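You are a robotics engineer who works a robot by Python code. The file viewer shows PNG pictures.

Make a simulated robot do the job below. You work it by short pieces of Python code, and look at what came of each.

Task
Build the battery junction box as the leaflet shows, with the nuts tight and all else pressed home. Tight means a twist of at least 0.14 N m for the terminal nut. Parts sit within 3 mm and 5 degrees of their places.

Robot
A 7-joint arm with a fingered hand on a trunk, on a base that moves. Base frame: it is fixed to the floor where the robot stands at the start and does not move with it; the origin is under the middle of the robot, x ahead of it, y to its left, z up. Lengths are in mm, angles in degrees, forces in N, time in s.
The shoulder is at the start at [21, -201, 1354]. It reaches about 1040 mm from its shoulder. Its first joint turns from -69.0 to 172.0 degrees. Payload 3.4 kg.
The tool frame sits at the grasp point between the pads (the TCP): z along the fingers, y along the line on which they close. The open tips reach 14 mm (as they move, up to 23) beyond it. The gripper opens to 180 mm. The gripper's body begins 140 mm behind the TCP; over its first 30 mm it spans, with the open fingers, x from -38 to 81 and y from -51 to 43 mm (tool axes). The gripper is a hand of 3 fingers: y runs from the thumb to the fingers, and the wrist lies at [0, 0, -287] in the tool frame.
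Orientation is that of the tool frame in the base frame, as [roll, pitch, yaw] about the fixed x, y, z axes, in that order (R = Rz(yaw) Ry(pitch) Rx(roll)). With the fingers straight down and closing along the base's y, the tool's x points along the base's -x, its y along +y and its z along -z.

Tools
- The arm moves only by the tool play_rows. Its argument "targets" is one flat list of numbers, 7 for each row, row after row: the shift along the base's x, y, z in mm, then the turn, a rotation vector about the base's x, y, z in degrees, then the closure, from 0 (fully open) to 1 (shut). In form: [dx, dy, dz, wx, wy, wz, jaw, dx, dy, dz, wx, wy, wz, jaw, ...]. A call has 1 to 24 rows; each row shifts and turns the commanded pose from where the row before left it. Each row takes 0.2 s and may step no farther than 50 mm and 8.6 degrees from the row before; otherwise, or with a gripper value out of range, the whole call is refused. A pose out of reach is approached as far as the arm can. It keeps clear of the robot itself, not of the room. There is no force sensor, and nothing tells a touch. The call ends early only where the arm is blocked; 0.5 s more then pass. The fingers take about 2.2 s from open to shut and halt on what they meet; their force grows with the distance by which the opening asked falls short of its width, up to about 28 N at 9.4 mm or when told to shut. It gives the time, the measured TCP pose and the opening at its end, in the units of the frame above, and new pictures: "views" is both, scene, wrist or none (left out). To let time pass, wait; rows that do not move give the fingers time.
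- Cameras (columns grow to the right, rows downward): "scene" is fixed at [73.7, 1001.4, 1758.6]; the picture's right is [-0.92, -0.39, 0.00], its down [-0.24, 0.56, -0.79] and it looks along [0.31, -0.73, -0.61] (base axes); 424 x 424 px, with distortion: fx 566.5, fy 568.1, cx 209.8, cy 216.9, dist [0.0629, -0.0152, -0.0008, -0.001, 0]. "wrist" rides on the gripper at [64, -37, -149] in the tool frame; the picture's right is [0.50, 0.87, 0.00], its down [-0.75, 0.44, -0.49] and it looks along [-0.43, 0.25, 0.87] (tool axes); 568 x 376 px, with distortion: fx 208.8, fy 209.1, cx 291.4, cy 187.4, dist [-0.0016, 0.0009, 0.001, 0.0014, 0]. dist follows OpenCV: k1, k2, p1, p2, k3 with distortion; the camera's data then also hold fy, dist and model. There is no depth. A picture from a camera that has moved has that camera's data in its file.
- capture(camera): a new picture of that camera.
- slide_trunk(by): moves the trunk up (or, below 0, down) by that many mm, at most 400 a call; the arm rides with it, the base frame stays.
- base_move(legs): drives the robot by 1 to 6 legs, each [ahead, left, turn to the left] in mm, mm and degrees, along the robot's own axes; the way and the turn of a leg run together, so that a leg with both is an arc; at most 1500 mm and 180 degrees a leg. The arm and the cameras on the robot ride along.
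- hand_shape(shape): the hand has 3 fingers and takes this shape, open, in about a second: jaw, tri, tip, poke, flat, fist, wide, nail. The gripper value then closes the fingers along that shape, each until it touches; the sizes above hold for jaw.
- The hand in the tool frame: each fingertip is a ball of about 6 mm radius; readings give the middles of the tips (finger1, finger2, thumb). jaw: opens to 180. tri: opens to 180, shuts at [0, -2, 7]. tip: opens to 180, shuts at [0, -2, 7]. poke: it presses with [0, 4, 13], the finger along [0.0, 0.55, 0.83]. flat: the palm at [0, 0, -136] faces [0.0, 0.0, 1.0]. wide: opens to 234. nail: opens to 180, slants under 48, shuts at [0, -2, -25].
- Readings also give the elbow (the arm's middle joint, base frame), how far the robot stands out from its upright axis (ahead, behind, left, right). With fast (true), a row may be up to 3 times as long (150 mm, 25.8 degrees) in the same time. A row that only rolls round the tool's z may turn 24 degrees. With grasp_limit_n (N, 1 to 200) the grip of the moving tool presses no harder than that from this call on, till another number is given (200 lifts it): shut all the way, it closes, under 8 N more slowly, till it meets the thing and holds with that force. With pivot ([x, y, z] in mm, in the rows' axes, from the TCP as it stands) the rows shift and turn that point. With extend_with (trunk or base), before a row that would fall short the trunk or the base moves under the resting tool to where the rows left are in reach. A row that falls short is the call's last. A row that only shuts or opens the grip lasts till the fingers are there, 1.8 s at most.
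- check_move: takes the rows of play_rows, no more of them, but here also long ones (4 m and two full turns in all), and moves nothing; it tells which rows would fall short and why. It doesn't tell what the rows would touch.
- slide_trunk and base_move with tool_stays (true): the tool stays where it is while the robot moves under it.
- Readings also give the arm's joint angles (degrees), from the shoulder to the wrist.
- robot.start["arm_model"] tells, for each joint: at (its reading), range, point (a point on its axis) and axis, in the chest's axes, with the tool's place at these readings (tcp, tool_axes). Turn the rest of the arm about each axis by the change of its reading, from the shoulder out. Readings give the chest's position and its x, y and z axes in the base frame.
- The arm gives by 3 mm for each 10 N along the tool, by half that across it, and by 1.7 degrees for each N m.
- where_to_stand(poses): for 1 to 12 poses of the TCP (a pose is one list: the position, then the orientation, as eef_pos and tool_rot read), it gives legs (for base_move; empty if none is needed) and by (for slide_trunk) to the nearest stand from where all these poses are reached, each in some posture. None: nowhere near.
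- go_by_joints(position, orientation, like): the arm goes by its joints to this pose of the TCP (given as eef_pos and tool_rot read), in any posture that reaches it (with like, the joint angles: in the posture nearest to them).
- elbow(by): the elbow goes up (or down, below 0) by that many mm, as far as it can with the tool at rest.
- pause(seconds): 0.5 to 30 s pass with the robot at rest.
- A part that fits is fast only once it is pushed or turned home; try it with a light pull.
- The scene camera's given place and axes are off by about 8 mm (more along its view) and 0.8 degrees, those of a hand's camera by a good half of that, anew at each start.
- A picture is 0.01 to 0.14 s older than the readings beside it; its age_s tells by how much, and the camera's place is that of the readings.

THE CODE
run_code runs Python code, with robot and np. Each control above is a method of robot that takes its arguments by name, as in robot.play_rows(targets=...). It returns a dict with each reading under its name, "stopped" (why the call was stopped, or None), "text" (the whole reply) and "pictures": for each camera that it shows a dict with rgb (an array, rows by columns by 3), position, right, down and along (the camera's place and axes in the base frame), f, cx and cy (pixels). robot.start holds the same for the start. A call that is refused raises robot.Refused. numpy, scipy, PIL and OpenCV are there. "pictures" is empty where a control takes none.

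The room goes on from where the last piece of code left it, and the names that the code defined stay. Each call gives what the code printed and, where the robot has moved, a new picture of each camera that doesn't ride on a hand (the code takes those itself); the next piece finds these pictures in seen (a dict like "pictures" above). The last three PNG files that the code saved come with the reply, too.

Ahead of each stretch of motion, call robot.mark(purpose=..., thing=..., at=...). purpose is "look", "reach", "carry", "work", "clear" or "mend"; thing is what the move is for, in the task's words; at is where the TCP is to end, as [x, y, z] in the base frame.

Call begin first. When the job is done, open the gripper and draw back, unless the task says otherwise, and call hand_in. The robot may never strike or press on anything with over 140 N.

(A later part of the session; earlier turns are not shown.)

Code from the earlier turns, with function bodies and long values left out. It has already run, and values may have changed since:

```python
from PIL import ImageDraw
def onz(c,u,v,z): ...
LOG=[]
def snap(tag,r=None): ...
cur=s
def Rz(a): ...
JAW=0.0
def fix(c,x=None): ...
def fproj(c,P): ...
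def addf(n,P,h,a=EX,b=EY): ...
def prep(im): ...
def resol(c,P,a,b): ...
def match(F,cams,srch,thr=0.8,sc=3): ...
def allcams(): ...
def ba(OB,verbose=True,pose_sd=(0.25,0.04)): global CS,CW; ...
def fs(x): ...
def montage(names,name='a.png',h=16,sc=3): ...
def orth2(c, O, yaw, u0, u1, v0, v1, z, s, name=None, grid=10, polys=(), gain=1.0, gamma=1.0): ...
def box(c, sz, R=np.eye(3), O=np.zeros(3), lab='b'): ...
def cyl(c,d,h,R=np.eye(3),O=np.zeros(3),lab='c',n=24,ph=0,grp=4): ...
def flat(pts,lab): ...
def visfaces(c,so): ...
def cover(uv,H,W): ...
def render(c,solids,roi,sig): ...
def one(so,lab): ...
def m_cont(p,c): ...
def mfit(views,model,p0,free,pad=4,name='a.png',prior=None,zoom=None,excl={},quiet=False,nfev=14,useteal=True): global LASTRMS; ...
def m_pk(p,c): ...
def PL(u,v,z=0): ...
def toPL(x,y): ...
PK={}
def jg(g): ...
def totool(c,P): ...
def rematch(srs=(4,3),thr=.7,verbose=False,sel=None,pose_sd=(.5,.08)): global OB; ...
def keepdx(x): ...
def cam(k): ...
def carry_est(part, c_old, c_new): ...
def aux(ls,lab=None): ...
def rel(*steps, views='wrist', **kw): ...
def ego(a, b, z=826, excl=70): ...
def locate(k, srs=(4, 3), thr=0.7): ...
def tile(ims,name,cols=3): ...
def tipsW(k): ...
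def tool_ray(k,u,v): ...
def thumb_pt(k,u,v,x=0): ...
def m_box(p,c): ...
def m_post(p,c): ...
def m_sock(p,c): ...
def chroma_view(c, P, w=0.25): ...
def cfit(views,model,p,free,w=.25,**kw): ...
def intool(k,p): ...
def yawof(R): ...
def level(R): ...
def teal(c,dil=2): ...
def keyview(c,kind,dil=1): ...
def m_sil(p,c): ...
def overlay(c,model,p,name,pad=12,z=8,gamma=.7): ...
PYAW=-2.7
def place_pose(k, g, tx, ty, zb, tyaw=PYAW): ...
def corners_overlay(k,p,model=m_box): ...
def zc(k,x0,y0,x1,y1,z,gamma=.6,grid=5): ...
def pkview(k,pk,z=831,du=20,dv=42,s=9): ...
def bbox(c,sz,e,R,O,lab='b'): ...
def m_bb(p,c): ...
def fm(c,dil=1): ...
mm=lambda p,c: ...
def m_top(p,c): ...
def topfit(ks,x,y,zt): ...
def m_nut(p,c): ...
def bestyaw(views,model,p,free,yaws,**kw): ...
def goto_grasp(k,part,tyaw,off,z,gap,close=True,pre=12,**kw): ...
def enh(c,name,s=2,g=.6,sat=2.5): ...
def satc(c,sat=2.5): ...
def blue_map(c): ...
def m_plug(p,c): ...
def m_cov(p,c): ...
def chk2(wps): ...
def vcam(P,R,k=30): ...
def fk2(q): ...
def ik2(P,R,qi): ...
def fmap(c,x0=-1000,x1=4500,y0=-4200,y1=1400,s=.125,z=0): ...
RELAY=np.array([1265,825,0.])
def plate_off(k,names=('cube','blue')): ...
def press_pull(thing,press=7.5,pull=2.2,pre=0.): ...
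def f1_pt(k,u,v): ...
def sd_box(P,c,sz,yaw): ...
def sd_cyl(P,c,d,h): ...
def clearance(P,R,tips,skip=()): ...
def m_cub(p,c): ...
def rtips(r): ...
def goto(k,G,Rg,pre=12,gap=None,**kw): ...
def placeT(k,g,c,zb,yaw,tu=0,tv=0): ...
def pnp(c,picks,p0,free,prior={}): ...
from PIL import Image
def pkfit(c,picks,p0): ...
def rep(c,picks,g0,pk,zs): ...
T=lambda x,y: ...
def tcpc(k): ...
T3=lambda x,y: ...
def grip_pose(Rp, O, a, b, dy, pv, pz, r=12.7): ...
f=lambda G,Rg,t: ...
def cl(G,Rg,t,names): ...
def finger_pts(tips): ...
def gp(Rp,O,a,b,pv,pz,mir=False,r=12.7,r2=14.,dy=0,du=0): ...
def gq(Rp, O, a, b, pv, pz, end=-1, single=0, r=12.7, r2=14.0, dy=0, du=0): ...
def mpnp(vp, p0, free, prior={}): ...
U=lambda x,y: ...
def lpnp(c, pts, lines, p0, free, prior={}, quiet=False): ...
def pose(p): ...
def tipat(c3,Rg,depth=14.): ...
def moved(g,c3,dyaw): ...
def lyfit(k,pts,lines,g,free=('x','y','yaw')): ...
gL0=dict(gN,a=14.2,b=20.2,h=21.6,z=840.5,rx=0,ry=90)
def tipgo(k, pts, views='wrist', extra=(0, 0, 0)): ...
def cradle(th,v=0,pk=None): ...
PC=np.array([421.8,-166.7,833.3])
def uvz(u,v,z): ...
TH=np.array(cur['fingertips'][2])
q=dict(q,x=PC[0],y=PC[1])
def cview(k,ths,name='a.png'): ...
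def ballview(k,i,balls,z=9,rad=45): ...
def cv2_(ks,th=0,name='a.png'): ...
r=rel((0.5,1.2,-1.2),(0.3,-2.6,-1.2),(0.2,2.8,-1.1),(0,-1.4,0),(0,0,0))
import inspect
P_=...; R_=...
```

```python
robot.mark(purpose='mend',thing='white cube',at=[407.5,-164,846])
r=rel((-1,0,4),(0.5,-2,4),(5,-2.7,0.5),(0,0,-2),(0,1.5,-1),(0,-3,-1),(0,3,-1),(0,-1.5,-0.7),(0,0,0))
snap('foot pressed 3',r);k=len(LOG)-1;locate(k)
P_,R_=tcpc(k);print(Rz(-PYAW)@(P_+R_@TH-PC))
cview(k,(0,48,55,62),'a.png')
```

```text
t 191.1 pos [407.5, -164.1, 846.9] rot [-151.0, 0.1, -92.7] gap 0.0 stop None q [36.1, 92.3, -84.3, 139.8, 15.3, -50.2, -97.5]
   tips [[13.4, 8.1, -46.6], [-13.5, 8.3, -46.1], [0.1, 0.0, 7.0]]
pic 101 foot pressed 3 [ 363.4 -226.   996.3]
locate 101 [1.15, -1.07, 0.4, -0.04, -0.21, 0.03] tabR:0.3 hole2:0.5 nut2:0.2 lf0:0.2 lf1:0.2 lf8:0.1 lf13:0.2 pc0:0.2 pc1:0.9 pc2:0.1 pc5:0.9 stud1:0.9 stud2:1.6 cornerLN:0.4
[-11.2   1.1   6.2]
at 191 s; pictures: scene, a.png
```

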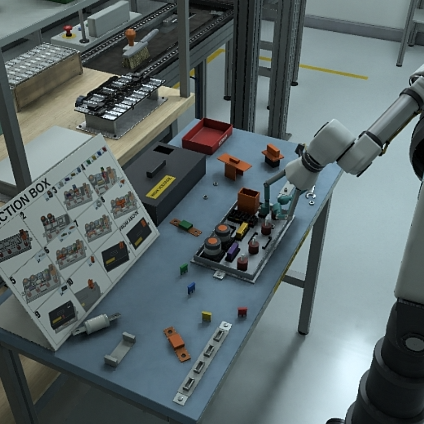

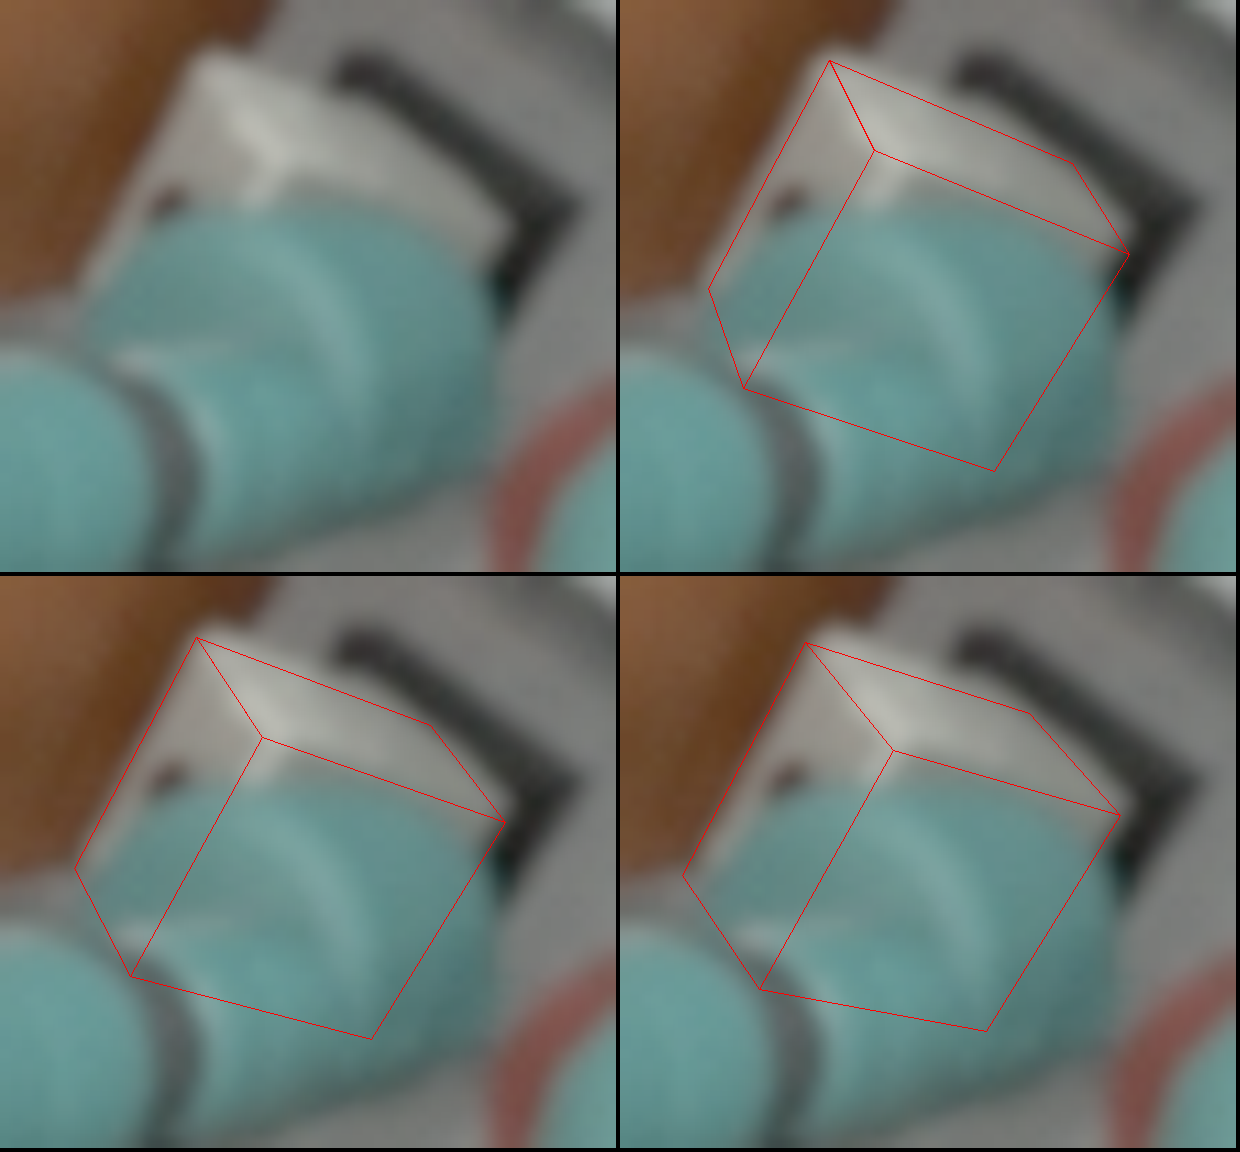

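```python
r=rel((0.3,1.3,-0.7),(0,-2.6,-0.7),(0,2.6,-0.6),(0,-1.3,-0.4),(0,0,0))
snap('foot pressed 4',r);k=len(LOG)-1;locate(k)
P_,R_=tcpc(k);print(Rz(-PYAW)@(P_+R_@TH-PC))
cview(k,(0,55,62,70),'a.png')
```

```text
t 192.2 pos [406.4, -164.9, 846.5] rot [-151.0, 0.1, -92.7] gap 0.0 stop None q [36.0, 92.2, -84.3, 139.7, 15.1, -50.3, -97.4]
   tips [[13.4, 8.1, -46.6], [-13.5, 8.3, -46.1], [0.1, 0.0, 7.0]]
pic 102 foot pressed 4 [ 365.  -225.8  995.7]
locate 102 [2.3, -0.41, 0.3, -0.07, -0.14, 0.06] tabR:0.4 hole2:0.3 nut2:0.3 lf0:0.2 lf1:0.2 lf8:0.4 pc0:0.2 pc1:0.9 pc2:0.1 pc5:0.8 stud1:1.0 cornerLN:0.4
[-11.1   1.2   5.3]
at 192 s; pictures: scene, a.png
```

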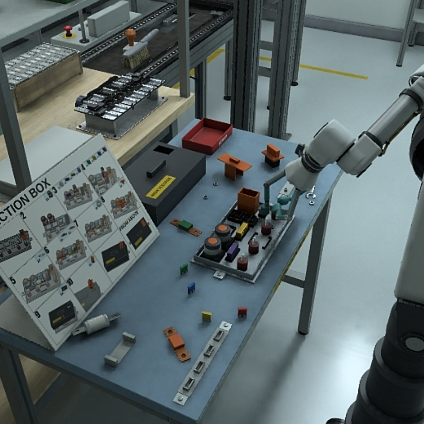

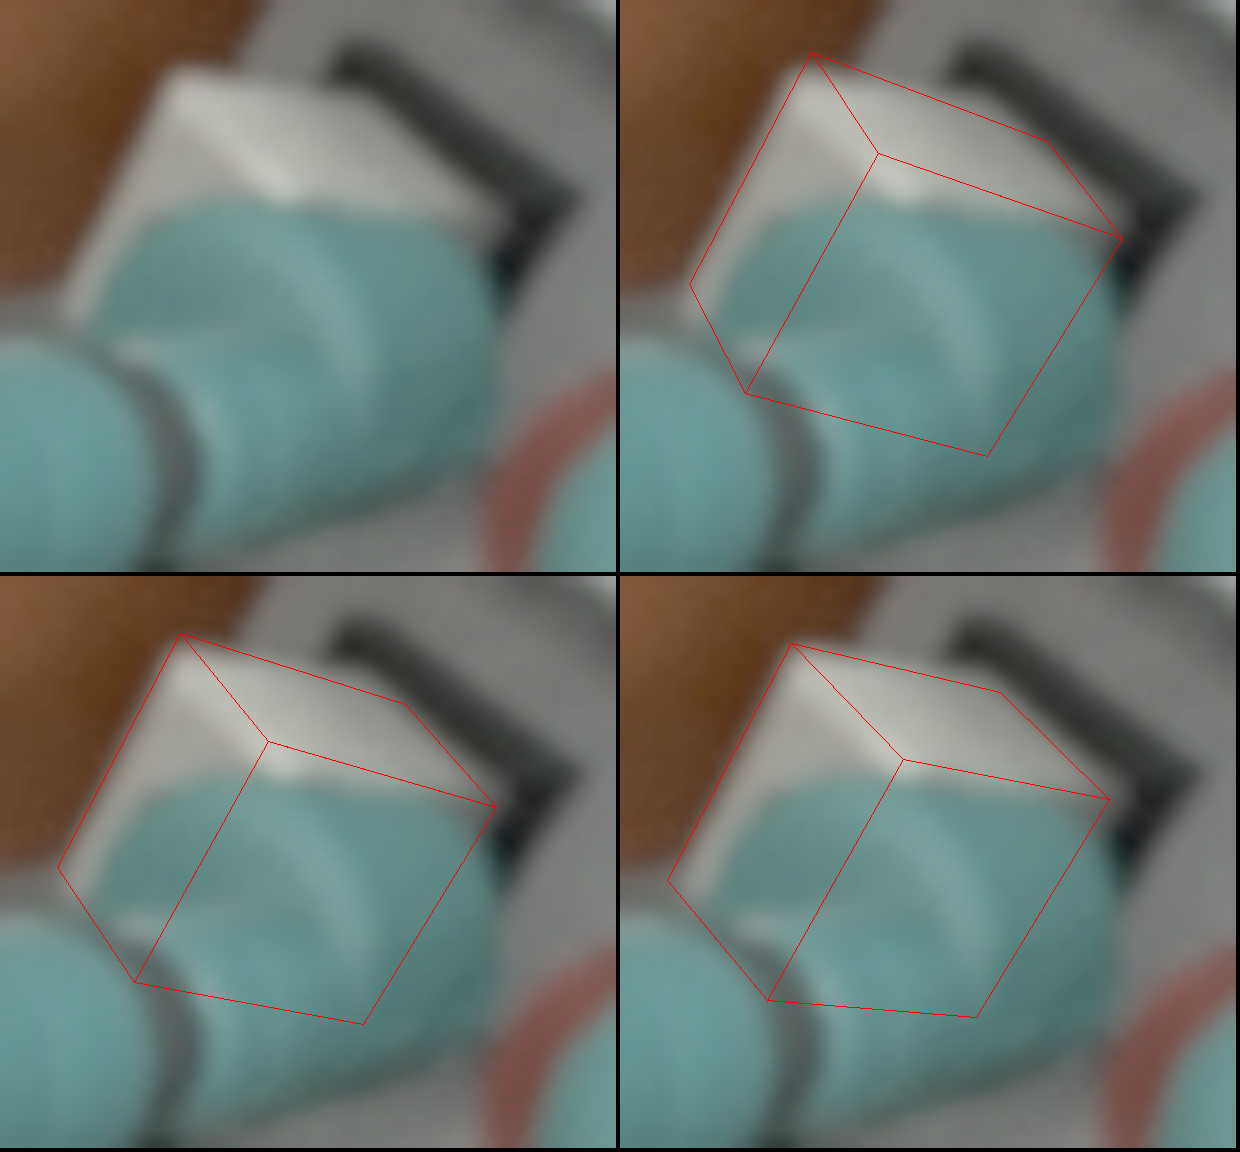

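```python
robot.mark(purpose='mend',thing='white cube',at=[404,-162,868])
r=rel((-2.5,0.7,1.0),(-2,1.3,2.5),(0,1,8),(0,0,12),(0,0,0))
snap('cube upright?',r);k=len(LOG)-1;locate(k)
P_,R_=tcpc(k);print(Rz(-PYAW)@(P_+R_@TH-PC))
cview(k,(0,72,90),'a.png')
```

```text
t 193.7 pos [402.5, -162.1, 870.9] rot [-151.0, 0.1, -92.6] gap 0.0 stop None q [36.7, 94.5, -82.7, 143.0, 17.8, -51.5, -98.7]
   tips [[13.4, 8.1, -46.6], [-13.5, 8.3, -46.1], [0.3, 0.7, 7.8]]
pic 103 cube upright? [ 360.8 -223.8 1017.2]
locate 103 [1.87, 0.56, 0.22, -0.1, -0.23, 0.11] tabR:0.5 hole2:0.3 nut2:0.4 nut1:2.2 stripb:0.8 lf0:0.2 lf1:0.1 lf8:0.2 lf12:0.6 lf13:0.7 pc0:0.3 pc2:0.3 pc5:0.8 pc8:0.5 stud1:0.5 stud2:0.7 cornerLN:0.4
[-15.7   4.2  27.4]
at 194 s; pictures: scene, a.png
```

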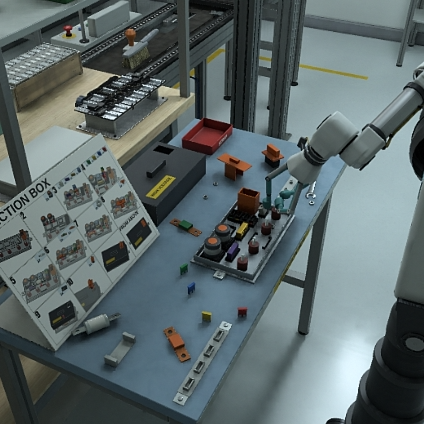

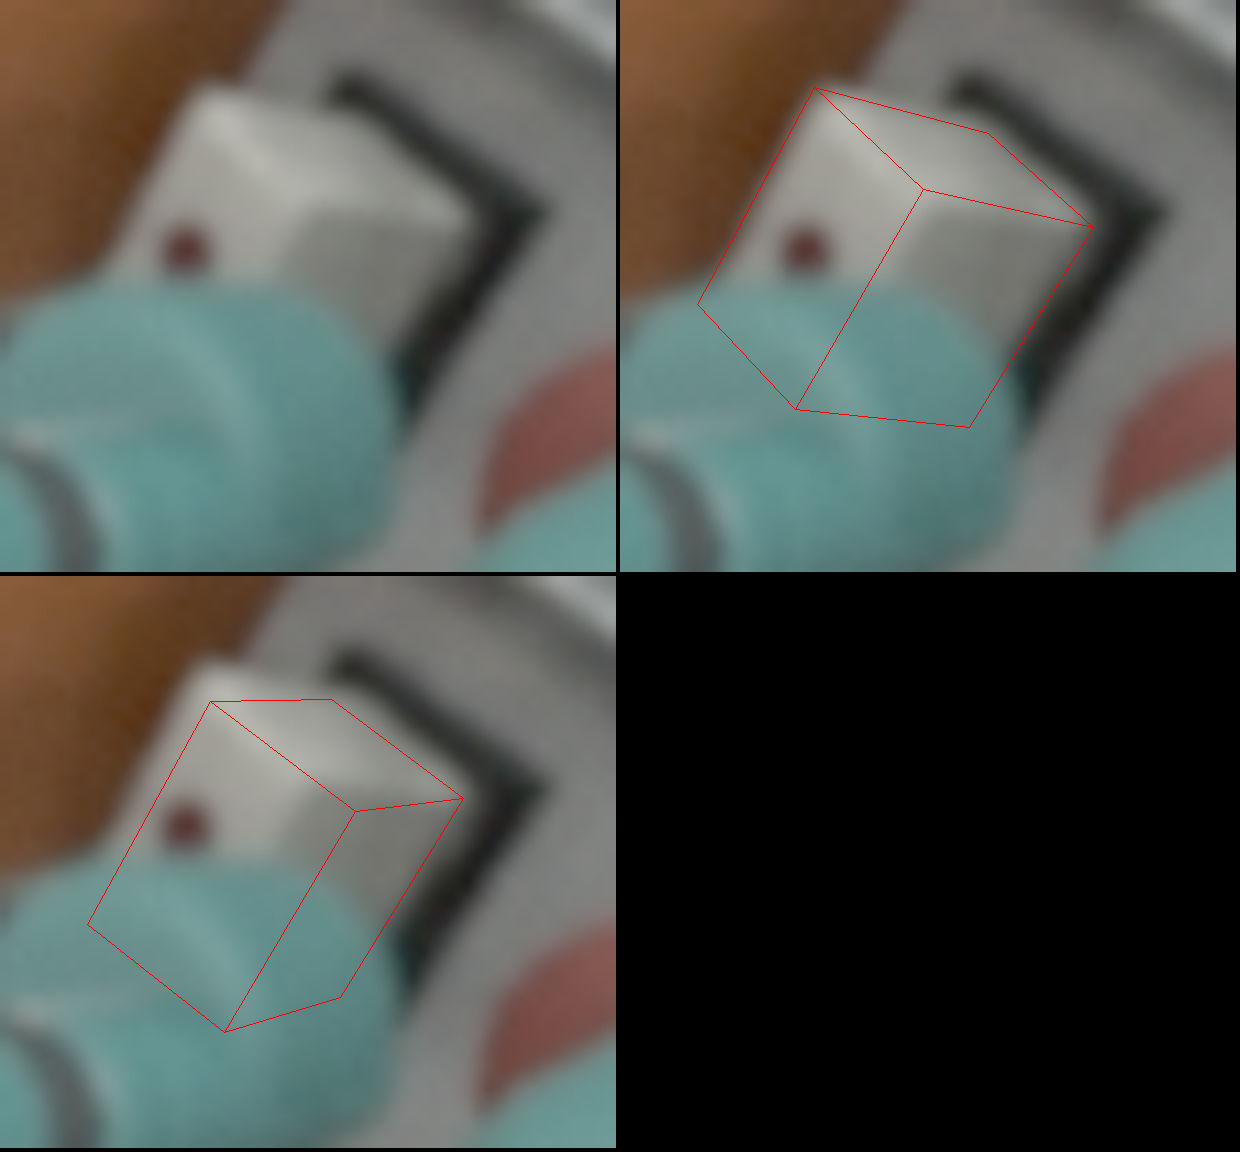

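```python
robot.mark(purpose='mend',thing='white cube',at=[415,-166,860])
r=tipgo(k,[(*uvz(3.5,0.5,27),2),(*uvz(4.5,0.5,21.0),2),(*uvz(1,0.5,19.6),2),(*uvz(-2.3,0.5,18.6),2)])
snap('cube rocked',r);k=len(LOG)-1;locate(k)
P_,R_=tcpc(k);print(Rz(-PYAW)@(P_+R_@TH-PC))
def cubeview(k,ps,name='a.png'):
    uv=fproj(cam(k),np.array([uvz(0,0,6)]))[0].round().astype(int);ims=[]
    for p in ps:
        I=zc(k,uv[0]-28,uv[1]-26,uv[0]+28,uv[1]+26,11,.55,0)
        if p:
            d=ImageDraw.Draw(I)
            for s_ in m_box(p,cam(k)):
                w_=(fproj(cam(k),s_['V'])-[uv[0]-28.5,uv[1]-26.5])*11
                for f_,l in visfaces(cam(k),s_): d.line([tuple(x) for x in w_[f_+f_[:1]]],fill=(255,0,0))
        ims.append(I)
    tile(ims,name,2)
gU=dict(gL0,x=421.8,y=-166.7,z=825.3,yaw=PYAW,rx=0,ry=0)
cubeview(k,(None,gU))
```

```text
t 196.1 pos [419.8, -165.3, 863.7] rot [-150.6, 0.0, -92.7] gap 0.0 stop None q [36.7, 92.5, -81.4, 140.4, 19.1, -51.2, -99.9]
   tips [[13.4, 8.1, -46.6], [-13.5, 8.3, -46.1], [0.2, -1.9, 8.2]]
pic 104 cube rocked [ 375.1 -226.9 1013.1]
locate 104 [1.81, -0.57, 1.36, -0.08, -0.11, -0.0] tabR:0.0 hole2:0.4 nut2:0.7 stripb:0.4 lf0:0.1 lf1:0.1 lf8:0.4 lf12:0.6 lf13:0.6 pc0:0.0 pc5:0.8 pc8:0.6 pc9:0.4 stud1:0.8 stud2:1.4 cornerLN:0.3
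[ 0.7  0.9 22.1]
at 197 s; pictures: scene, a.png
```

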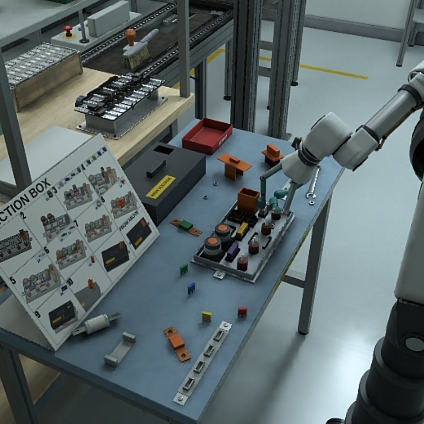

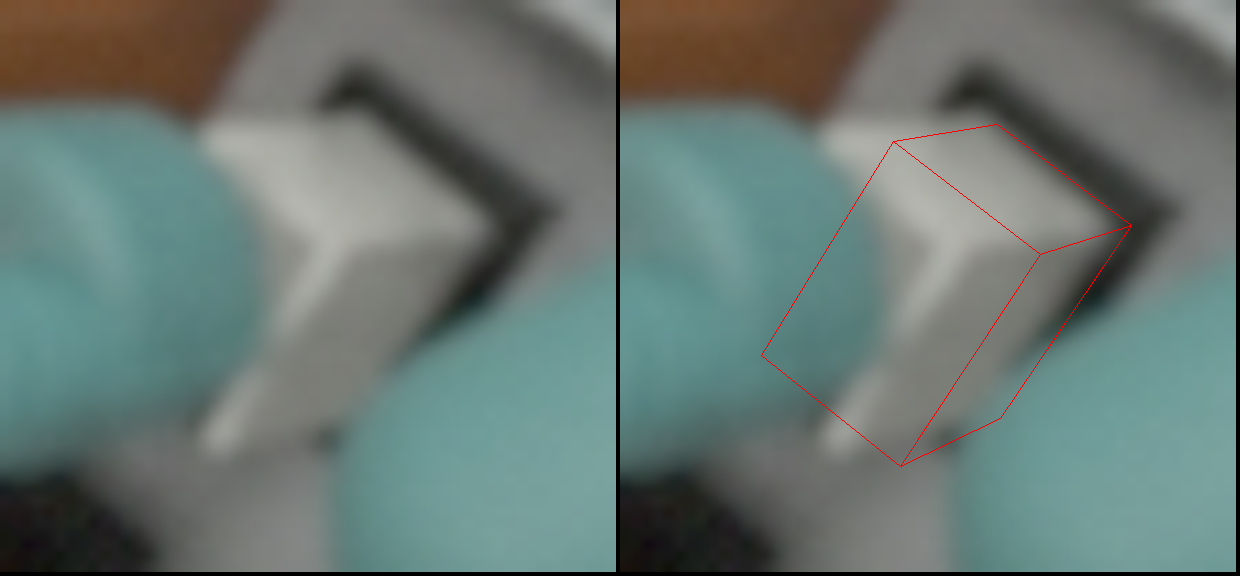

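```python
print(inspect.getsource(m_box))
uv=fproj(cam(k),np.array([uvz(0,0,6)]))[0].round().astype(int)
def unz(p,uv=uv): return np.array(p,float)/11+[uv[0]-28.5,uv[1]-26.5]
def cub(u,v,z,tl,yw=0):
    O=uvz(u,v,z);return dict(gL0,x=O[0],y=O[1],z=O[2],yaw=PYAW+yw,rx=0,ry=tl)
cubeview(k,(cub(-1.5,0,-5,10),cub(-1,0,-4,5),cub(0,0,-3,0),cub(-1.5,0,-6,13)))
for zz in (14,16,18,20):
    print(zz,[ (Rz(-PYAW)@(onz(cam(k),unz(p),833.3+zz)-PC)).round(1) for p in [(195,125),(335,240),(205,450)]])
```

```text
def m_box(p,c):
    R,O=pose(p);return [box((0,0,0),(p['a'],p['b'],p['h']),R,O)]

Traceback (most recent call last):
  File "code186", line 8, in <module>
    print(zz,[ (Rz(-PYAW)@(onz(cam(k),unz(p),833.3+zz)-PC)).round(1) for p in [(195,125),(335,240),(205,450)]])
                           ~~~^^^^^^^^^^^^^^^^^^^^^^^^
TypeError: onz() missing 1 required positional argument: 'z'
at 197 s; pictures: a.png
```

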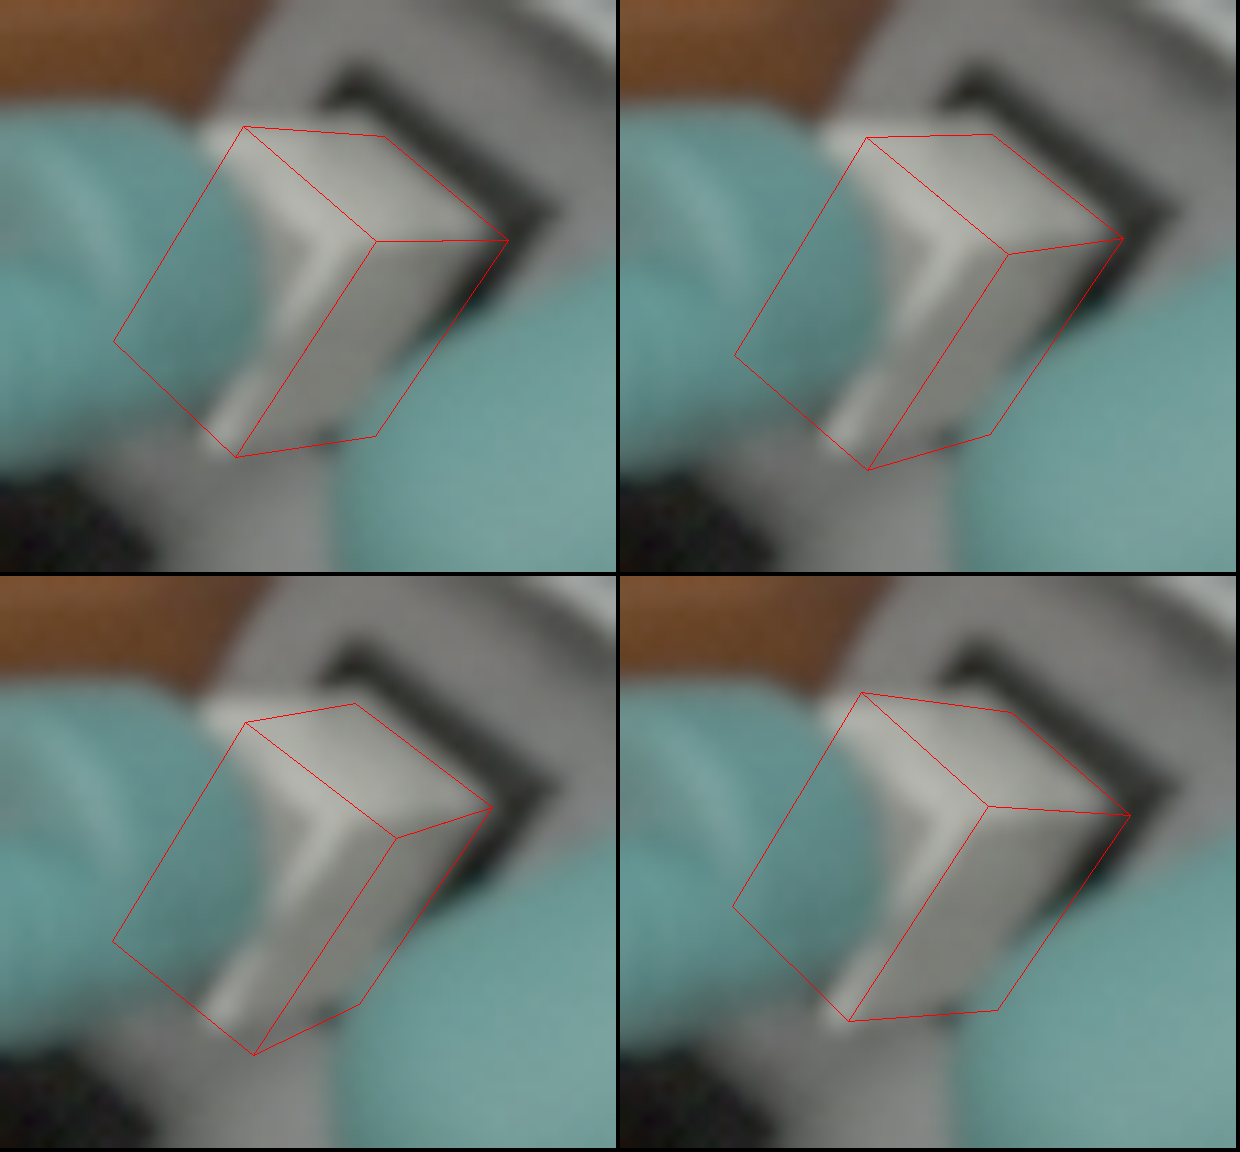

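```python
r=rel((-1.3,1.2,0.3),(-1.3,-2.4,0),(-1.3,2.4,0),(-0.8,-1.2,0),(0,0,0))
snap('cube rocked 2',r);k=len(LOG)-1;locate(k)
P_,R_=tcpc(k);print(Rz(-PYAW)@(P_+R_@np.array(cur['fingertips'][2])-PC))
cubeview(k,(None,gU,cub(0,0,-4,0),cub(0,0,-4,5)))
```

```text
t 198.2 pos [414.3, -165.1, 863.1] rot [-150.6, 0.0, -92.7] gap 0.0 stop None q [36.3, 93.2, -81.8, 140.8, 18.2, -50.7, -99.3]
   tips [[13.4, 8.1, -46.6], [-13.5, 8.3, -46.1], [0.0, 0.9, 7.3]]
pic 105 cube rocked 2 [ 369.2 -226.9 1011.1]
locate 105 [1.14, -1.52, -0.22, -0.16, -0.15, -0.08] tabR:0.1 hole2:1.2 nut2:0.2 stripb:0.4 lf0:0.3 lf1:0.2 lf8:0.3 lf12:0.7 lf13:0.4 pc0:0.1 pc5:0.7 pc8:0.5 stud1:0.7 stud2:1.1 cornerLN:0.2
[-5.5  0.  22.3]
at 198 s; pictures: scene, a.png
```

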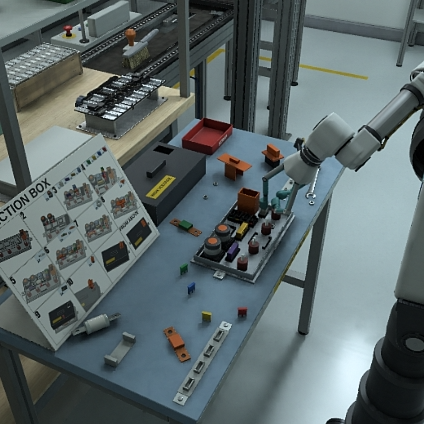

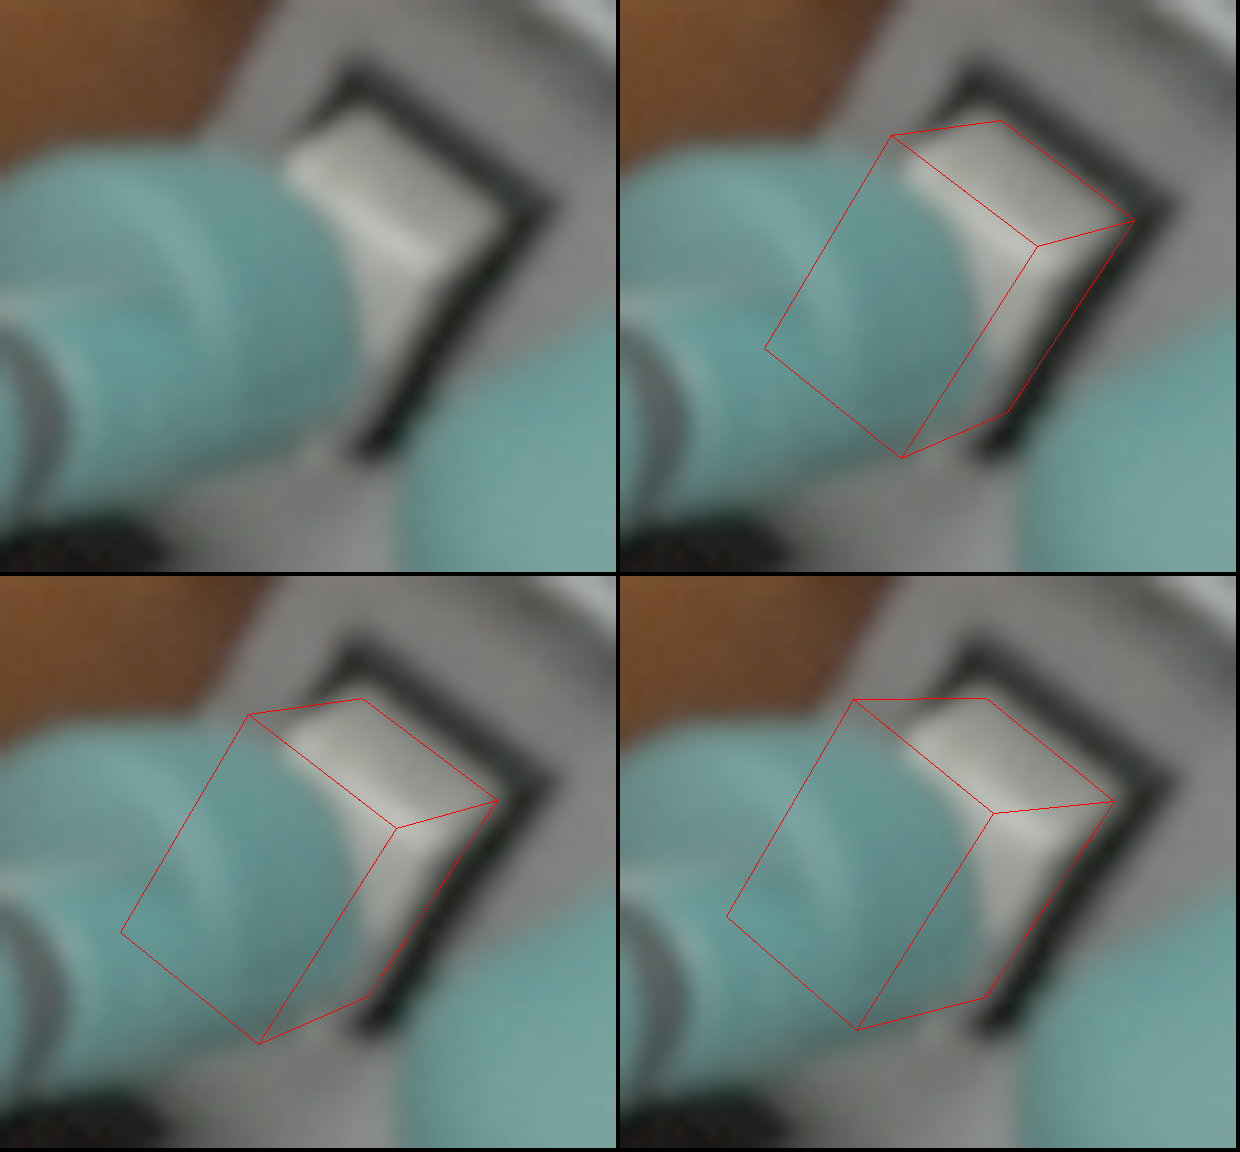

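```python
cubeview(k,(cub(1,0,-7,-8),cub(1,0,-4,-10),cub(1,0,-1,-14),cub(0.5,0,-8,-4)))
```

```text
at 198 s; pictures: a.png
```

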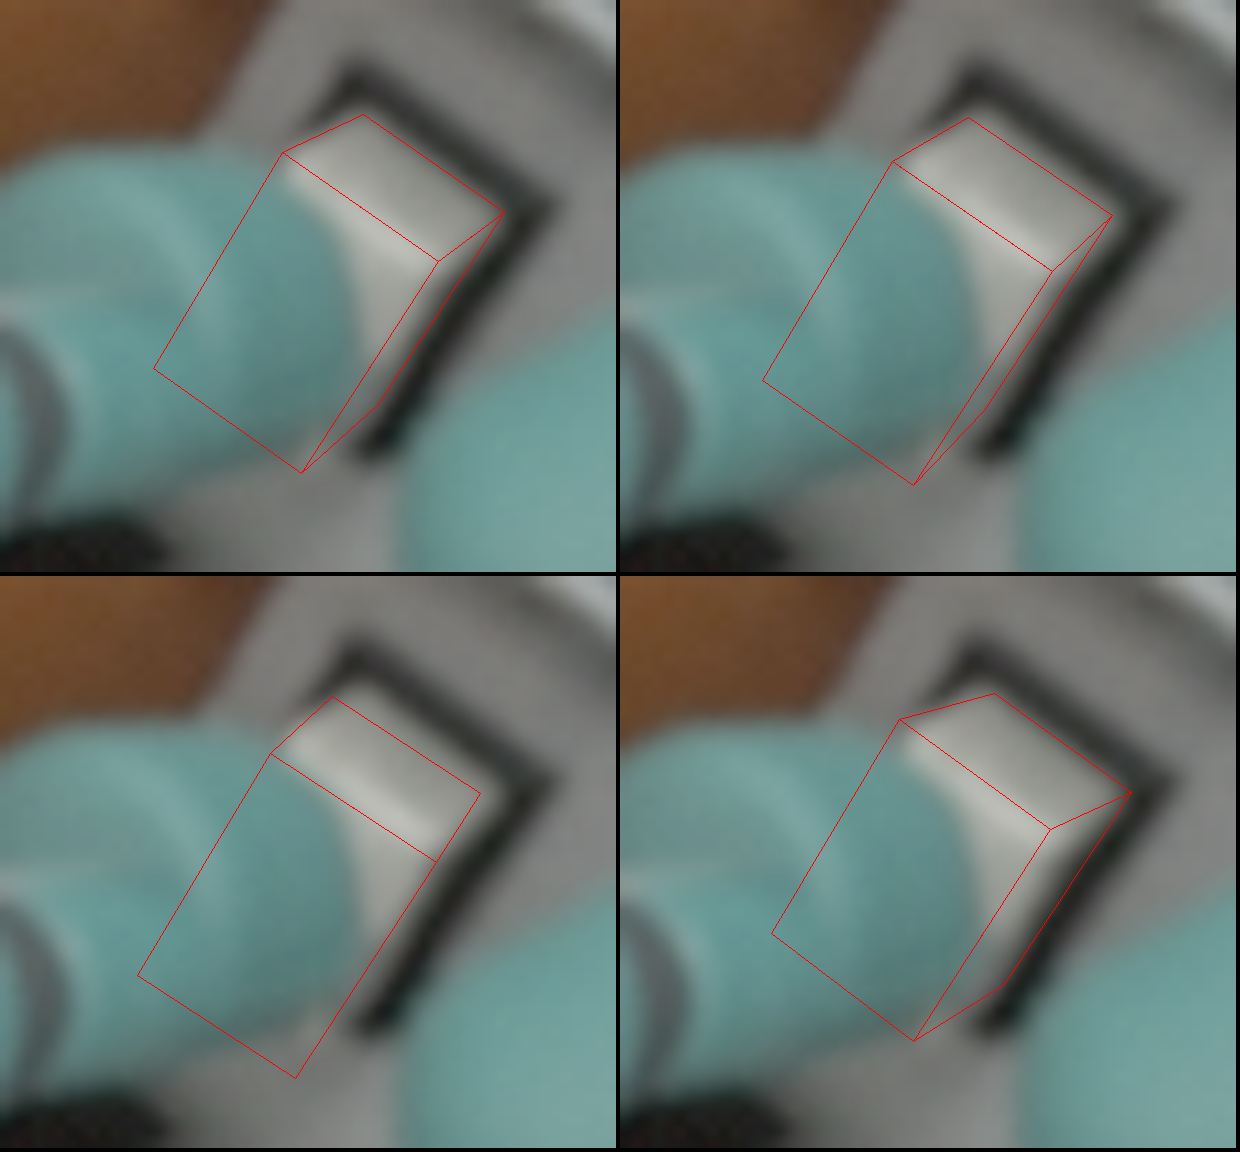

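```python
robot.mark(purpose='work',thing='white cube',at=[417.5,-165.3,861])
r=rel((1.6,0,0.5),(1.5,-0.2,0),(0.3,0,-2.5),(0,0,-3),(0,0,0),(0,0,0))
snap('cube pressed',r);k=len(LOG)-1;locate(k)
P_,R_=tcpc(k);print(Rz(-PYAW)@(P_+R_@np.array(cur['fingertips'][2])-PC))
cubeview(k,(None,gU,cub(0,0,-6,0),cub(0,0,-6,-5)))
```

```text
t 199.5 pos [416.4, -166.9, 859.3] rot [-150.6, 0.0, -92.7] gap 0.0 stop None q [36.2, 92.6, -81.7, 140.1, 18.2, -50.6, -99.4]
   tips [[13.4, 8.1, -46.6], [-13.5, 8.3, -46.1], [0.7, -0.8, 8.1]]
pic 106 cube pressed [ 373.1 -228.5 1009. ]
locate 106 [1.5, 0.22, 0.65, -0.11, -0.1, 0.02] tabR:0.1 hole2:0.3 nut2:0.5 stripb:0.3 lf0:0.3 lf1:0.3 lf8:0.3 lf13:0.4 pc0:0.1 pc5:0.7 pc8:0.7 pc9:0.4 stud1:0.9 stud2:1.6 cornerLN:0.3
[-0.9 -0.8 19.7]
at 200 s; pictures: scene, a.png
```

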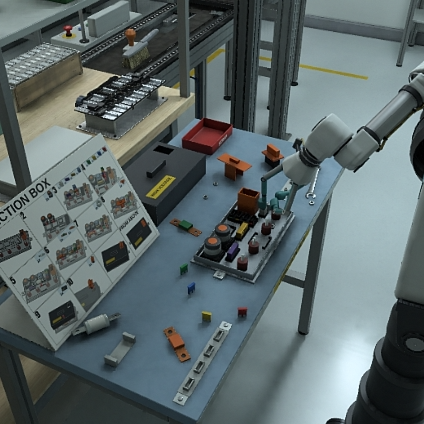

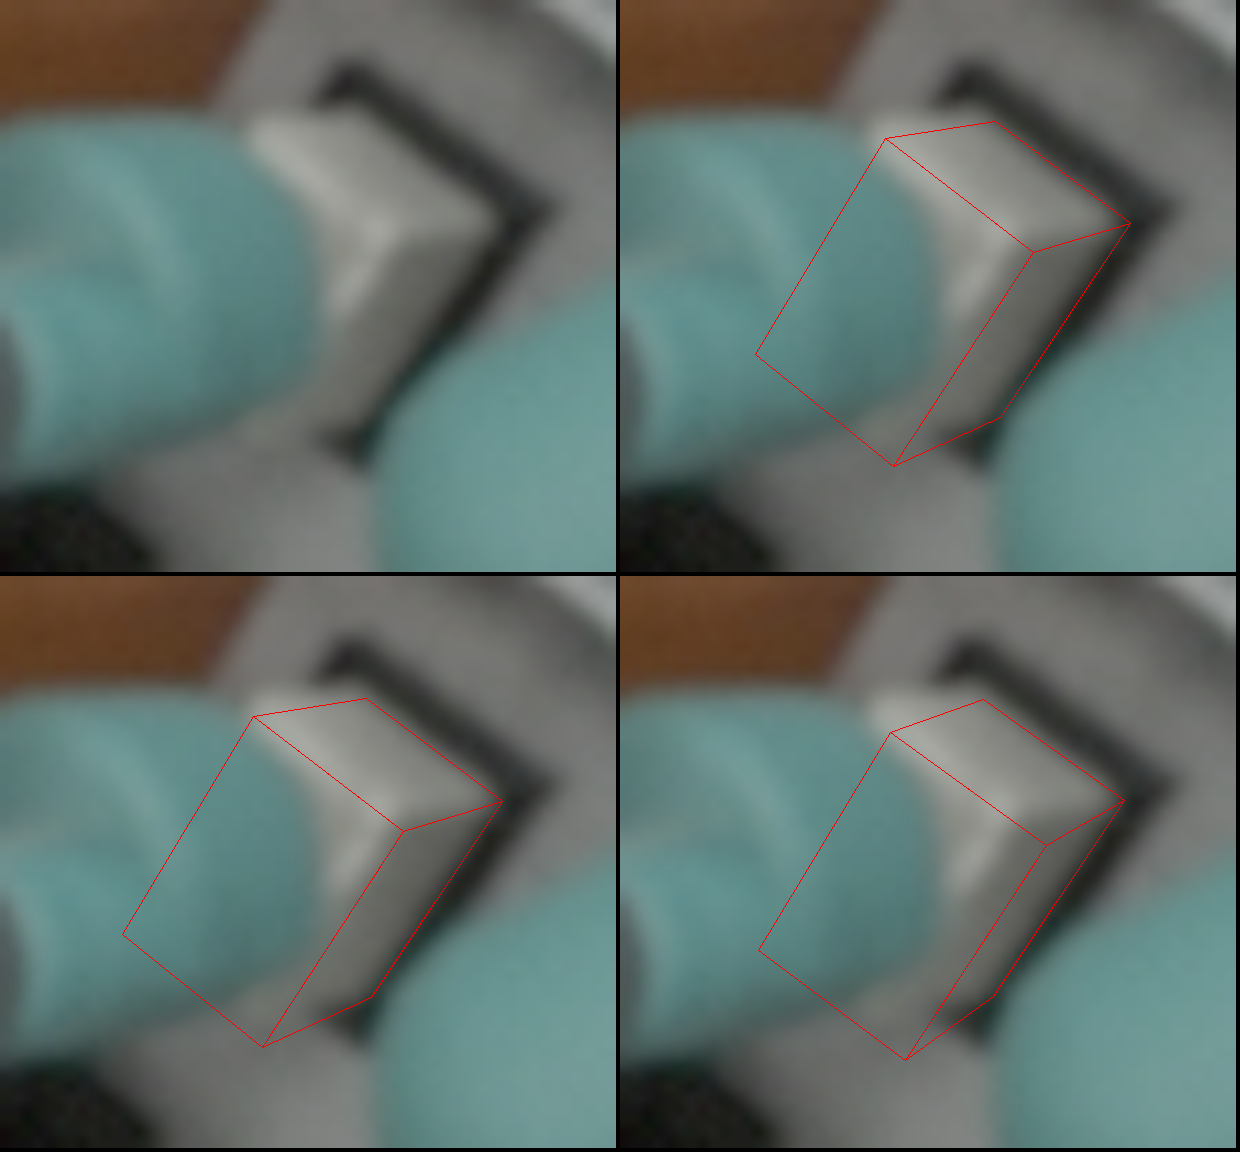

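```python
r=rel((0,0,3.3),(-2,0,0),(-2,0,0),(0,0,0))
snap('cube tug',r);k=len(LOG)-1;locate(k)
P_,R_=tcpc(k);print(Rz(-PYAW)@(P_+R_@np.array(cur['fingertips'][2])-PC))
cubeview(k,(None,gU))
```

```text
t 200.6 pos [412.6, -166.8, 859.8] rot [-150.7, 0.1, -92.8] gap 0.0 stop None q [35.9, 93.2, -81.8, 140.6, 17.8, -50.5, -99.0]
   tips [[13.4, 8.1, -46.6], [-13.5, 8.3, -46.1], [0.0, -0.4, 8.4]]
pic 107 cube tug [ 368.8 -229.  1008.8]
locate 107 [0.68, -0.25, 0.54, -0.21, -0.07, 0.01] tabR:0.0 hole2:1.1 nut2:0.1 stripb:0.3 lf0:0.4 lf1:0.3 lf8:0.4 lf13:0.2 pc0:0.2 pc5:0.8 pc8:0.5 stud1:0.8 stud2:1.8 cornerLN:0.5
[-4.8 -0.4 19.4]
at 201 s; pictures: scene, a.png
```

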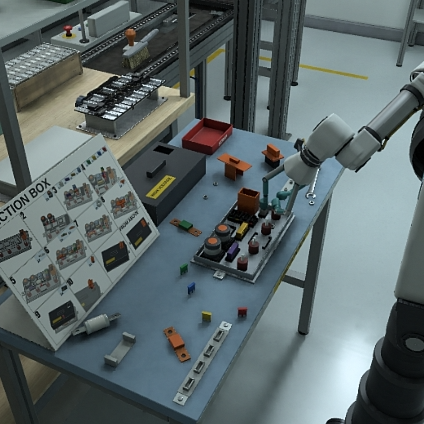

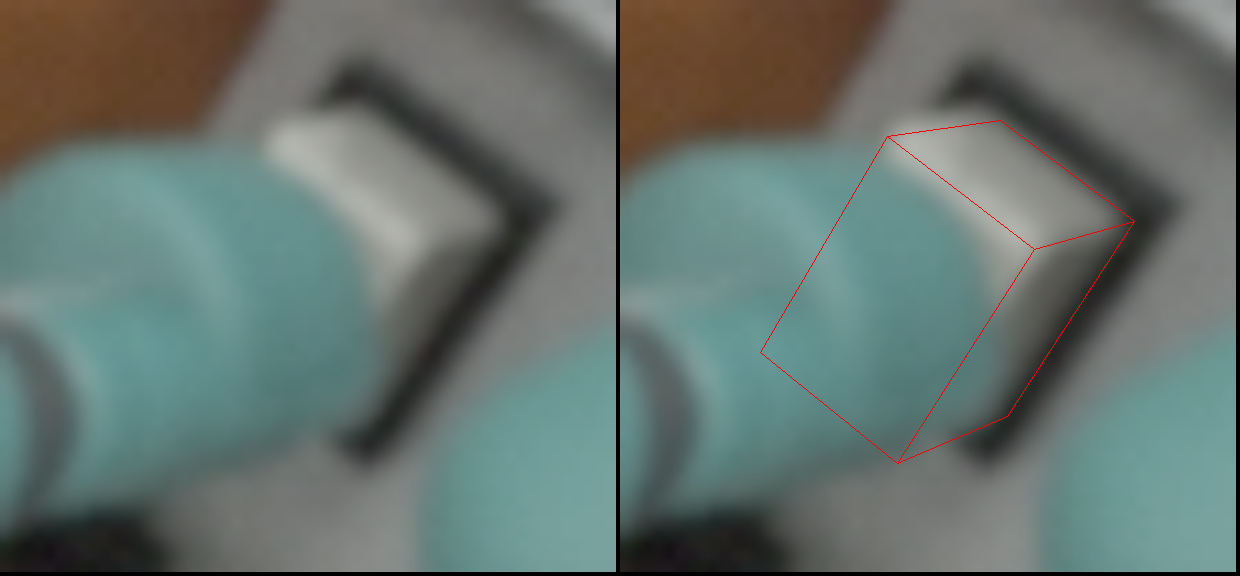

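```python
r=rel((1.2,0,-2.5),(0.3,0,-3.8),(0,0,0),(0,0,0))
snap('cube pressed 2',r);k=len(LOG)-1;locate(k)
P_,R_=tcpc(k);print(Rz(-PYAW)@(P_+R_@np.array(cur['fingertips'][2])-PC))
cubeview(k,(None,gU))
```

```text
t 201.4 pos [413.9, -165.8, 858.1] rot [-150.5, -0.2, -92.7] gap 0.0 stop None q [35.7, 92.8, -81.9, 140.2, 17.2, -50.5, -98.7]
   tips [[13.4, 8.1, -46.6], [-13.5, 8.3, -46.1], [-0.1, 0.7, 6.6]]
pic 108 cube pressed 2 [ 368.9 -227.3 1007.7]
locate 108 [1.03, -0.87, -0.3, -0.06, -0.09, 0.01] tabR:0.1 hole2:0.2 nut2:2.5 stripb:0.5 pk1:1.0 lf0:0.3 lf1:0.2 lf8:0.4 lf13:0.3 pc0:0.2 pc5:0.6 pc8:0.6 stud1:1.0 cornerLN:0.5
[-6.  -0.7 19.6]
at 201 s; pictures: scene, a.png
```

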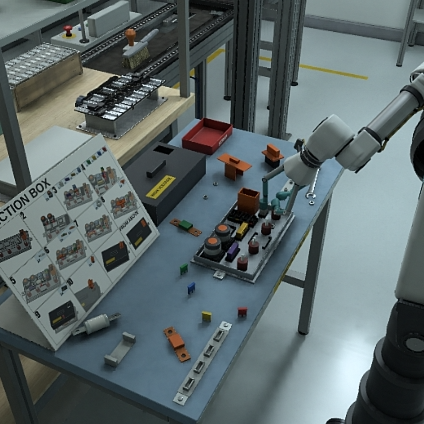

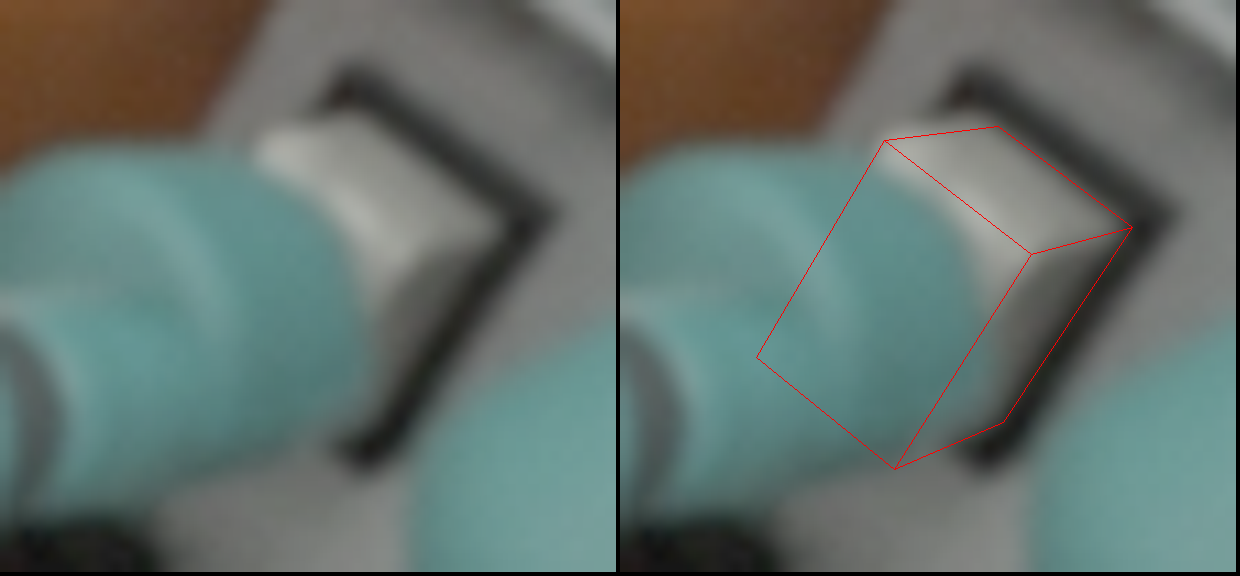

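```python
print([(i,c['tag']) for i,c in enumerate(LOG)])
print(RELAY)
print({k_:v for k_,v in cur.items() if k_ not in('pictures','text')})
print(cur['text'] if 'text' in cur else '')
```

```text
[(0, 'start'), (1, 'base'), (2, 'trunk'), (3, 'over base R'), (4, 'over base L'), (5, 'leaf R'), (6, 'over contB'), (7, 'at contB'), (8, 'grip contB'), (9, 'contB over pocket'), (10, 'contB in'), (11, 'contB pressed'), (12, 'contB pull'), (13, 'at contA'), (14, 'grip contA'), (15, 'contA over pocket'), (16, 'contA in'), (17, 'contA pressed'), (18, 'contA pull'), (19, 'over yel'), (20, 'grip yel'), (21, 'yel over pocket'), (22, 'yel at rim'), (23, 'yel in'), (24, 'yel in2'), (25, 'yel level'), (26, 'yel in3'), (27, 'yel press'), (28, 'yel press2'), (29, 'yel pull'), (30, 'over blue'), (31, 'grip blue'), (32, 'lost'), (33, 'lost2'), (34, 'search1'), (35, 'search2'), (36, 'pass plate'), (37, 'right side'), (38, 'low1'), (39, 'low2'), (40, 'pass cube'), (41, 'over pur'), (42, 'grip pur'), (43, 'pur over pocket'), (44, 'pur in'), (45, 'purple part pressed'), (46, 'purple part pull'), (47, 'over cube'), (48, 'at cube'), (49, 'grip cube'), (50, 'cube lifted'), (51, 'cube over pocket'), (52, 'cube at rim'), (53, 'cube leaned'), (54, 'cube foot in'), (55, 'cube deeper'), (56, 'cube unloaded'), (57, 'cube leaned more'), (58, 'cube sunk'), (59, 'cube sunk 2'), (60, 'cube sunk 3'), (61, 'cube released'), (62, 'cube regripped'), (63, 'cube over pocket 2'), (64, 'cube foot in 2'), (65, 'cube foot in 3'), (66, 'cube foot in 4'), (67, 'cube to wall'), (68, 'cube righted'), (69, 'cube above rim'), (70, 'cube on rim'), (71, 'cube on rim 2'), (72, 'cube over pocket 3'), (73, 'cube foot in 5'), (74, 'cube foot in 6'), (75, 'cube foot in 7'), (76, 'cube ready'), (77, 'cube ready 2'), (78, 'cube released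 2'), (79, 'cube regripped 2'), (80, 'over the fallen cube'), (81, 'before cube pick'), (82, 'at leaning cube'), (83, 'leaning cube gripped'), (84, 'leaning cube lifted'), (85, 'cube on table'), (86, 'over lying cube'), (87, 'tips on cube'), (88, 'cube slid 1'), (89, 'cube slid 2'), (90, 'poke shape'), (91, 'poke above cube'), (92, 'poke on cube'), (93, 'poke drag 1'), (94, 'poke at corner'), (95, 'poke drag 2'), (96, 'poke push 1'), (97, 'finger over foot'), (98, 'finger near foot'), (99, 'foot pressed 1'), (100, 'foot pressed 2'), (101, 'foot pressed 3'), (102, 'foot pressed 4'), (103, 'cube upright?'), (104, 'cube rocked'), (105, 'cube rocked 2'), (106, 'cube pressed'), (107, 'cube tug'), (108, 'cube pressed 2')]
[1265.  825.    0.]
{'stopped': None, 'time': 201.4, 'eef_pos': [413.9, -165.8, 858.1], 'tool_rot': [-150.5, -0.2, -92.7], 'finger_gap': 0.0, 'shape': 'poke', 'fingertips': [[13.4, 8.1, -46.6], [-13.5, 8.3, -46.1], [-0.1, 0.7, 6.6]], 'joint angles': [35.7, 92.8, -81.9, 140.2, 17.2, -50.5, -98.7], 'elbow': [37.0, -379.3, 1272.3], "joints allow a turn about the tool's z of": [270.0, -70.0], 'trunk travel left (down, up)': [-391.0, 152.0], 'robot x, y, heading': [0.5, 208.4, 0.2], 'stands out': [434.0, 264.0, 261.0, 666.0], 'chest position': [6.3, 199.1, 1282.6], 'chest axes': [[0.9998, 0.0042, -0.0187], [-0.0041, 1.0, 0.0048], [0.0187, -0.0047, 0.9998]]}
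time: 201.4
eef_pos: [413.9, -165.8, 858.1]
tool_rot: [-150.5, -0.2, -92.7]
finger_gap: 0.0
shape: poke
fingertips: [[13.4, 8.1, -46.6], [-13.5, 8.3, -46.1], [-0.1, 0.7, 6.6]]
joint angles: [35.7, 92.8, -81.9, 140.2, 17.2, -50.5, -98.7]
elbow: [37.0, -379.3, 1272.3]
joints allow a turn about the tool's z of: [270.0, -70.0]
trunk travel left (down, up): [-391.0, 152.0]
robot x, y, heading: [0.5, 208.4, 0.2]
stands out: [434.0, 264.0, 261.0, 666.0]
chest position: [6.3, 199.1, 1282.6]
chest axes: [[0.9998, 0.0042, -0.0187], [-0.0041, 1.0, 0.0048], [0.0187, -0.0047, 0.9998]]
at 201 s; pictures: none, as the robot has not moved
```

```python
def big(k,z=2,g=.55):
    c=LOG[k] if not isinstance(k,dict) else k
    I=Image.fromarray((255*(c['rgb']/255.)**g).astype('u1'));return I.resize((I.width*z,I.height*z),Image.BICUBIC)
ims=[]
for k_ in (34,35,38,39):
    I=big(k_);d=ImageDraw.Draw(I);u_=fproj(cam(k_),np.array([RELAY+[0,0,14]]))[0]*2;d.ellipse([u_[0]-14,u_[1]-14,u_[0]+14,u_[1]+14],outline=(255,0,0));ims.append(I)
    print(k_,cam(k_)['position'].round(),np.round(cam(k_)['along'],2))
tile(ims[:2],'a.png',1);tile(ims[2:],'b.png',1)
big(seen['scene'],3).save('c.png')
```

```text
34 [ 421.  407. 1083.] [ 0.4  0.6 -0.7]
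35 [ 474.  584. 1058.] [ 0.2 -0.4 -0.9]
38 [  80. -473.  712.] [ 0.4  0.3 -0.9]
39 [ 143. -405.  344.] [ 0.7  0.6 -0.3]
at 201 s; pictures: a.png, b.png, c.png
```

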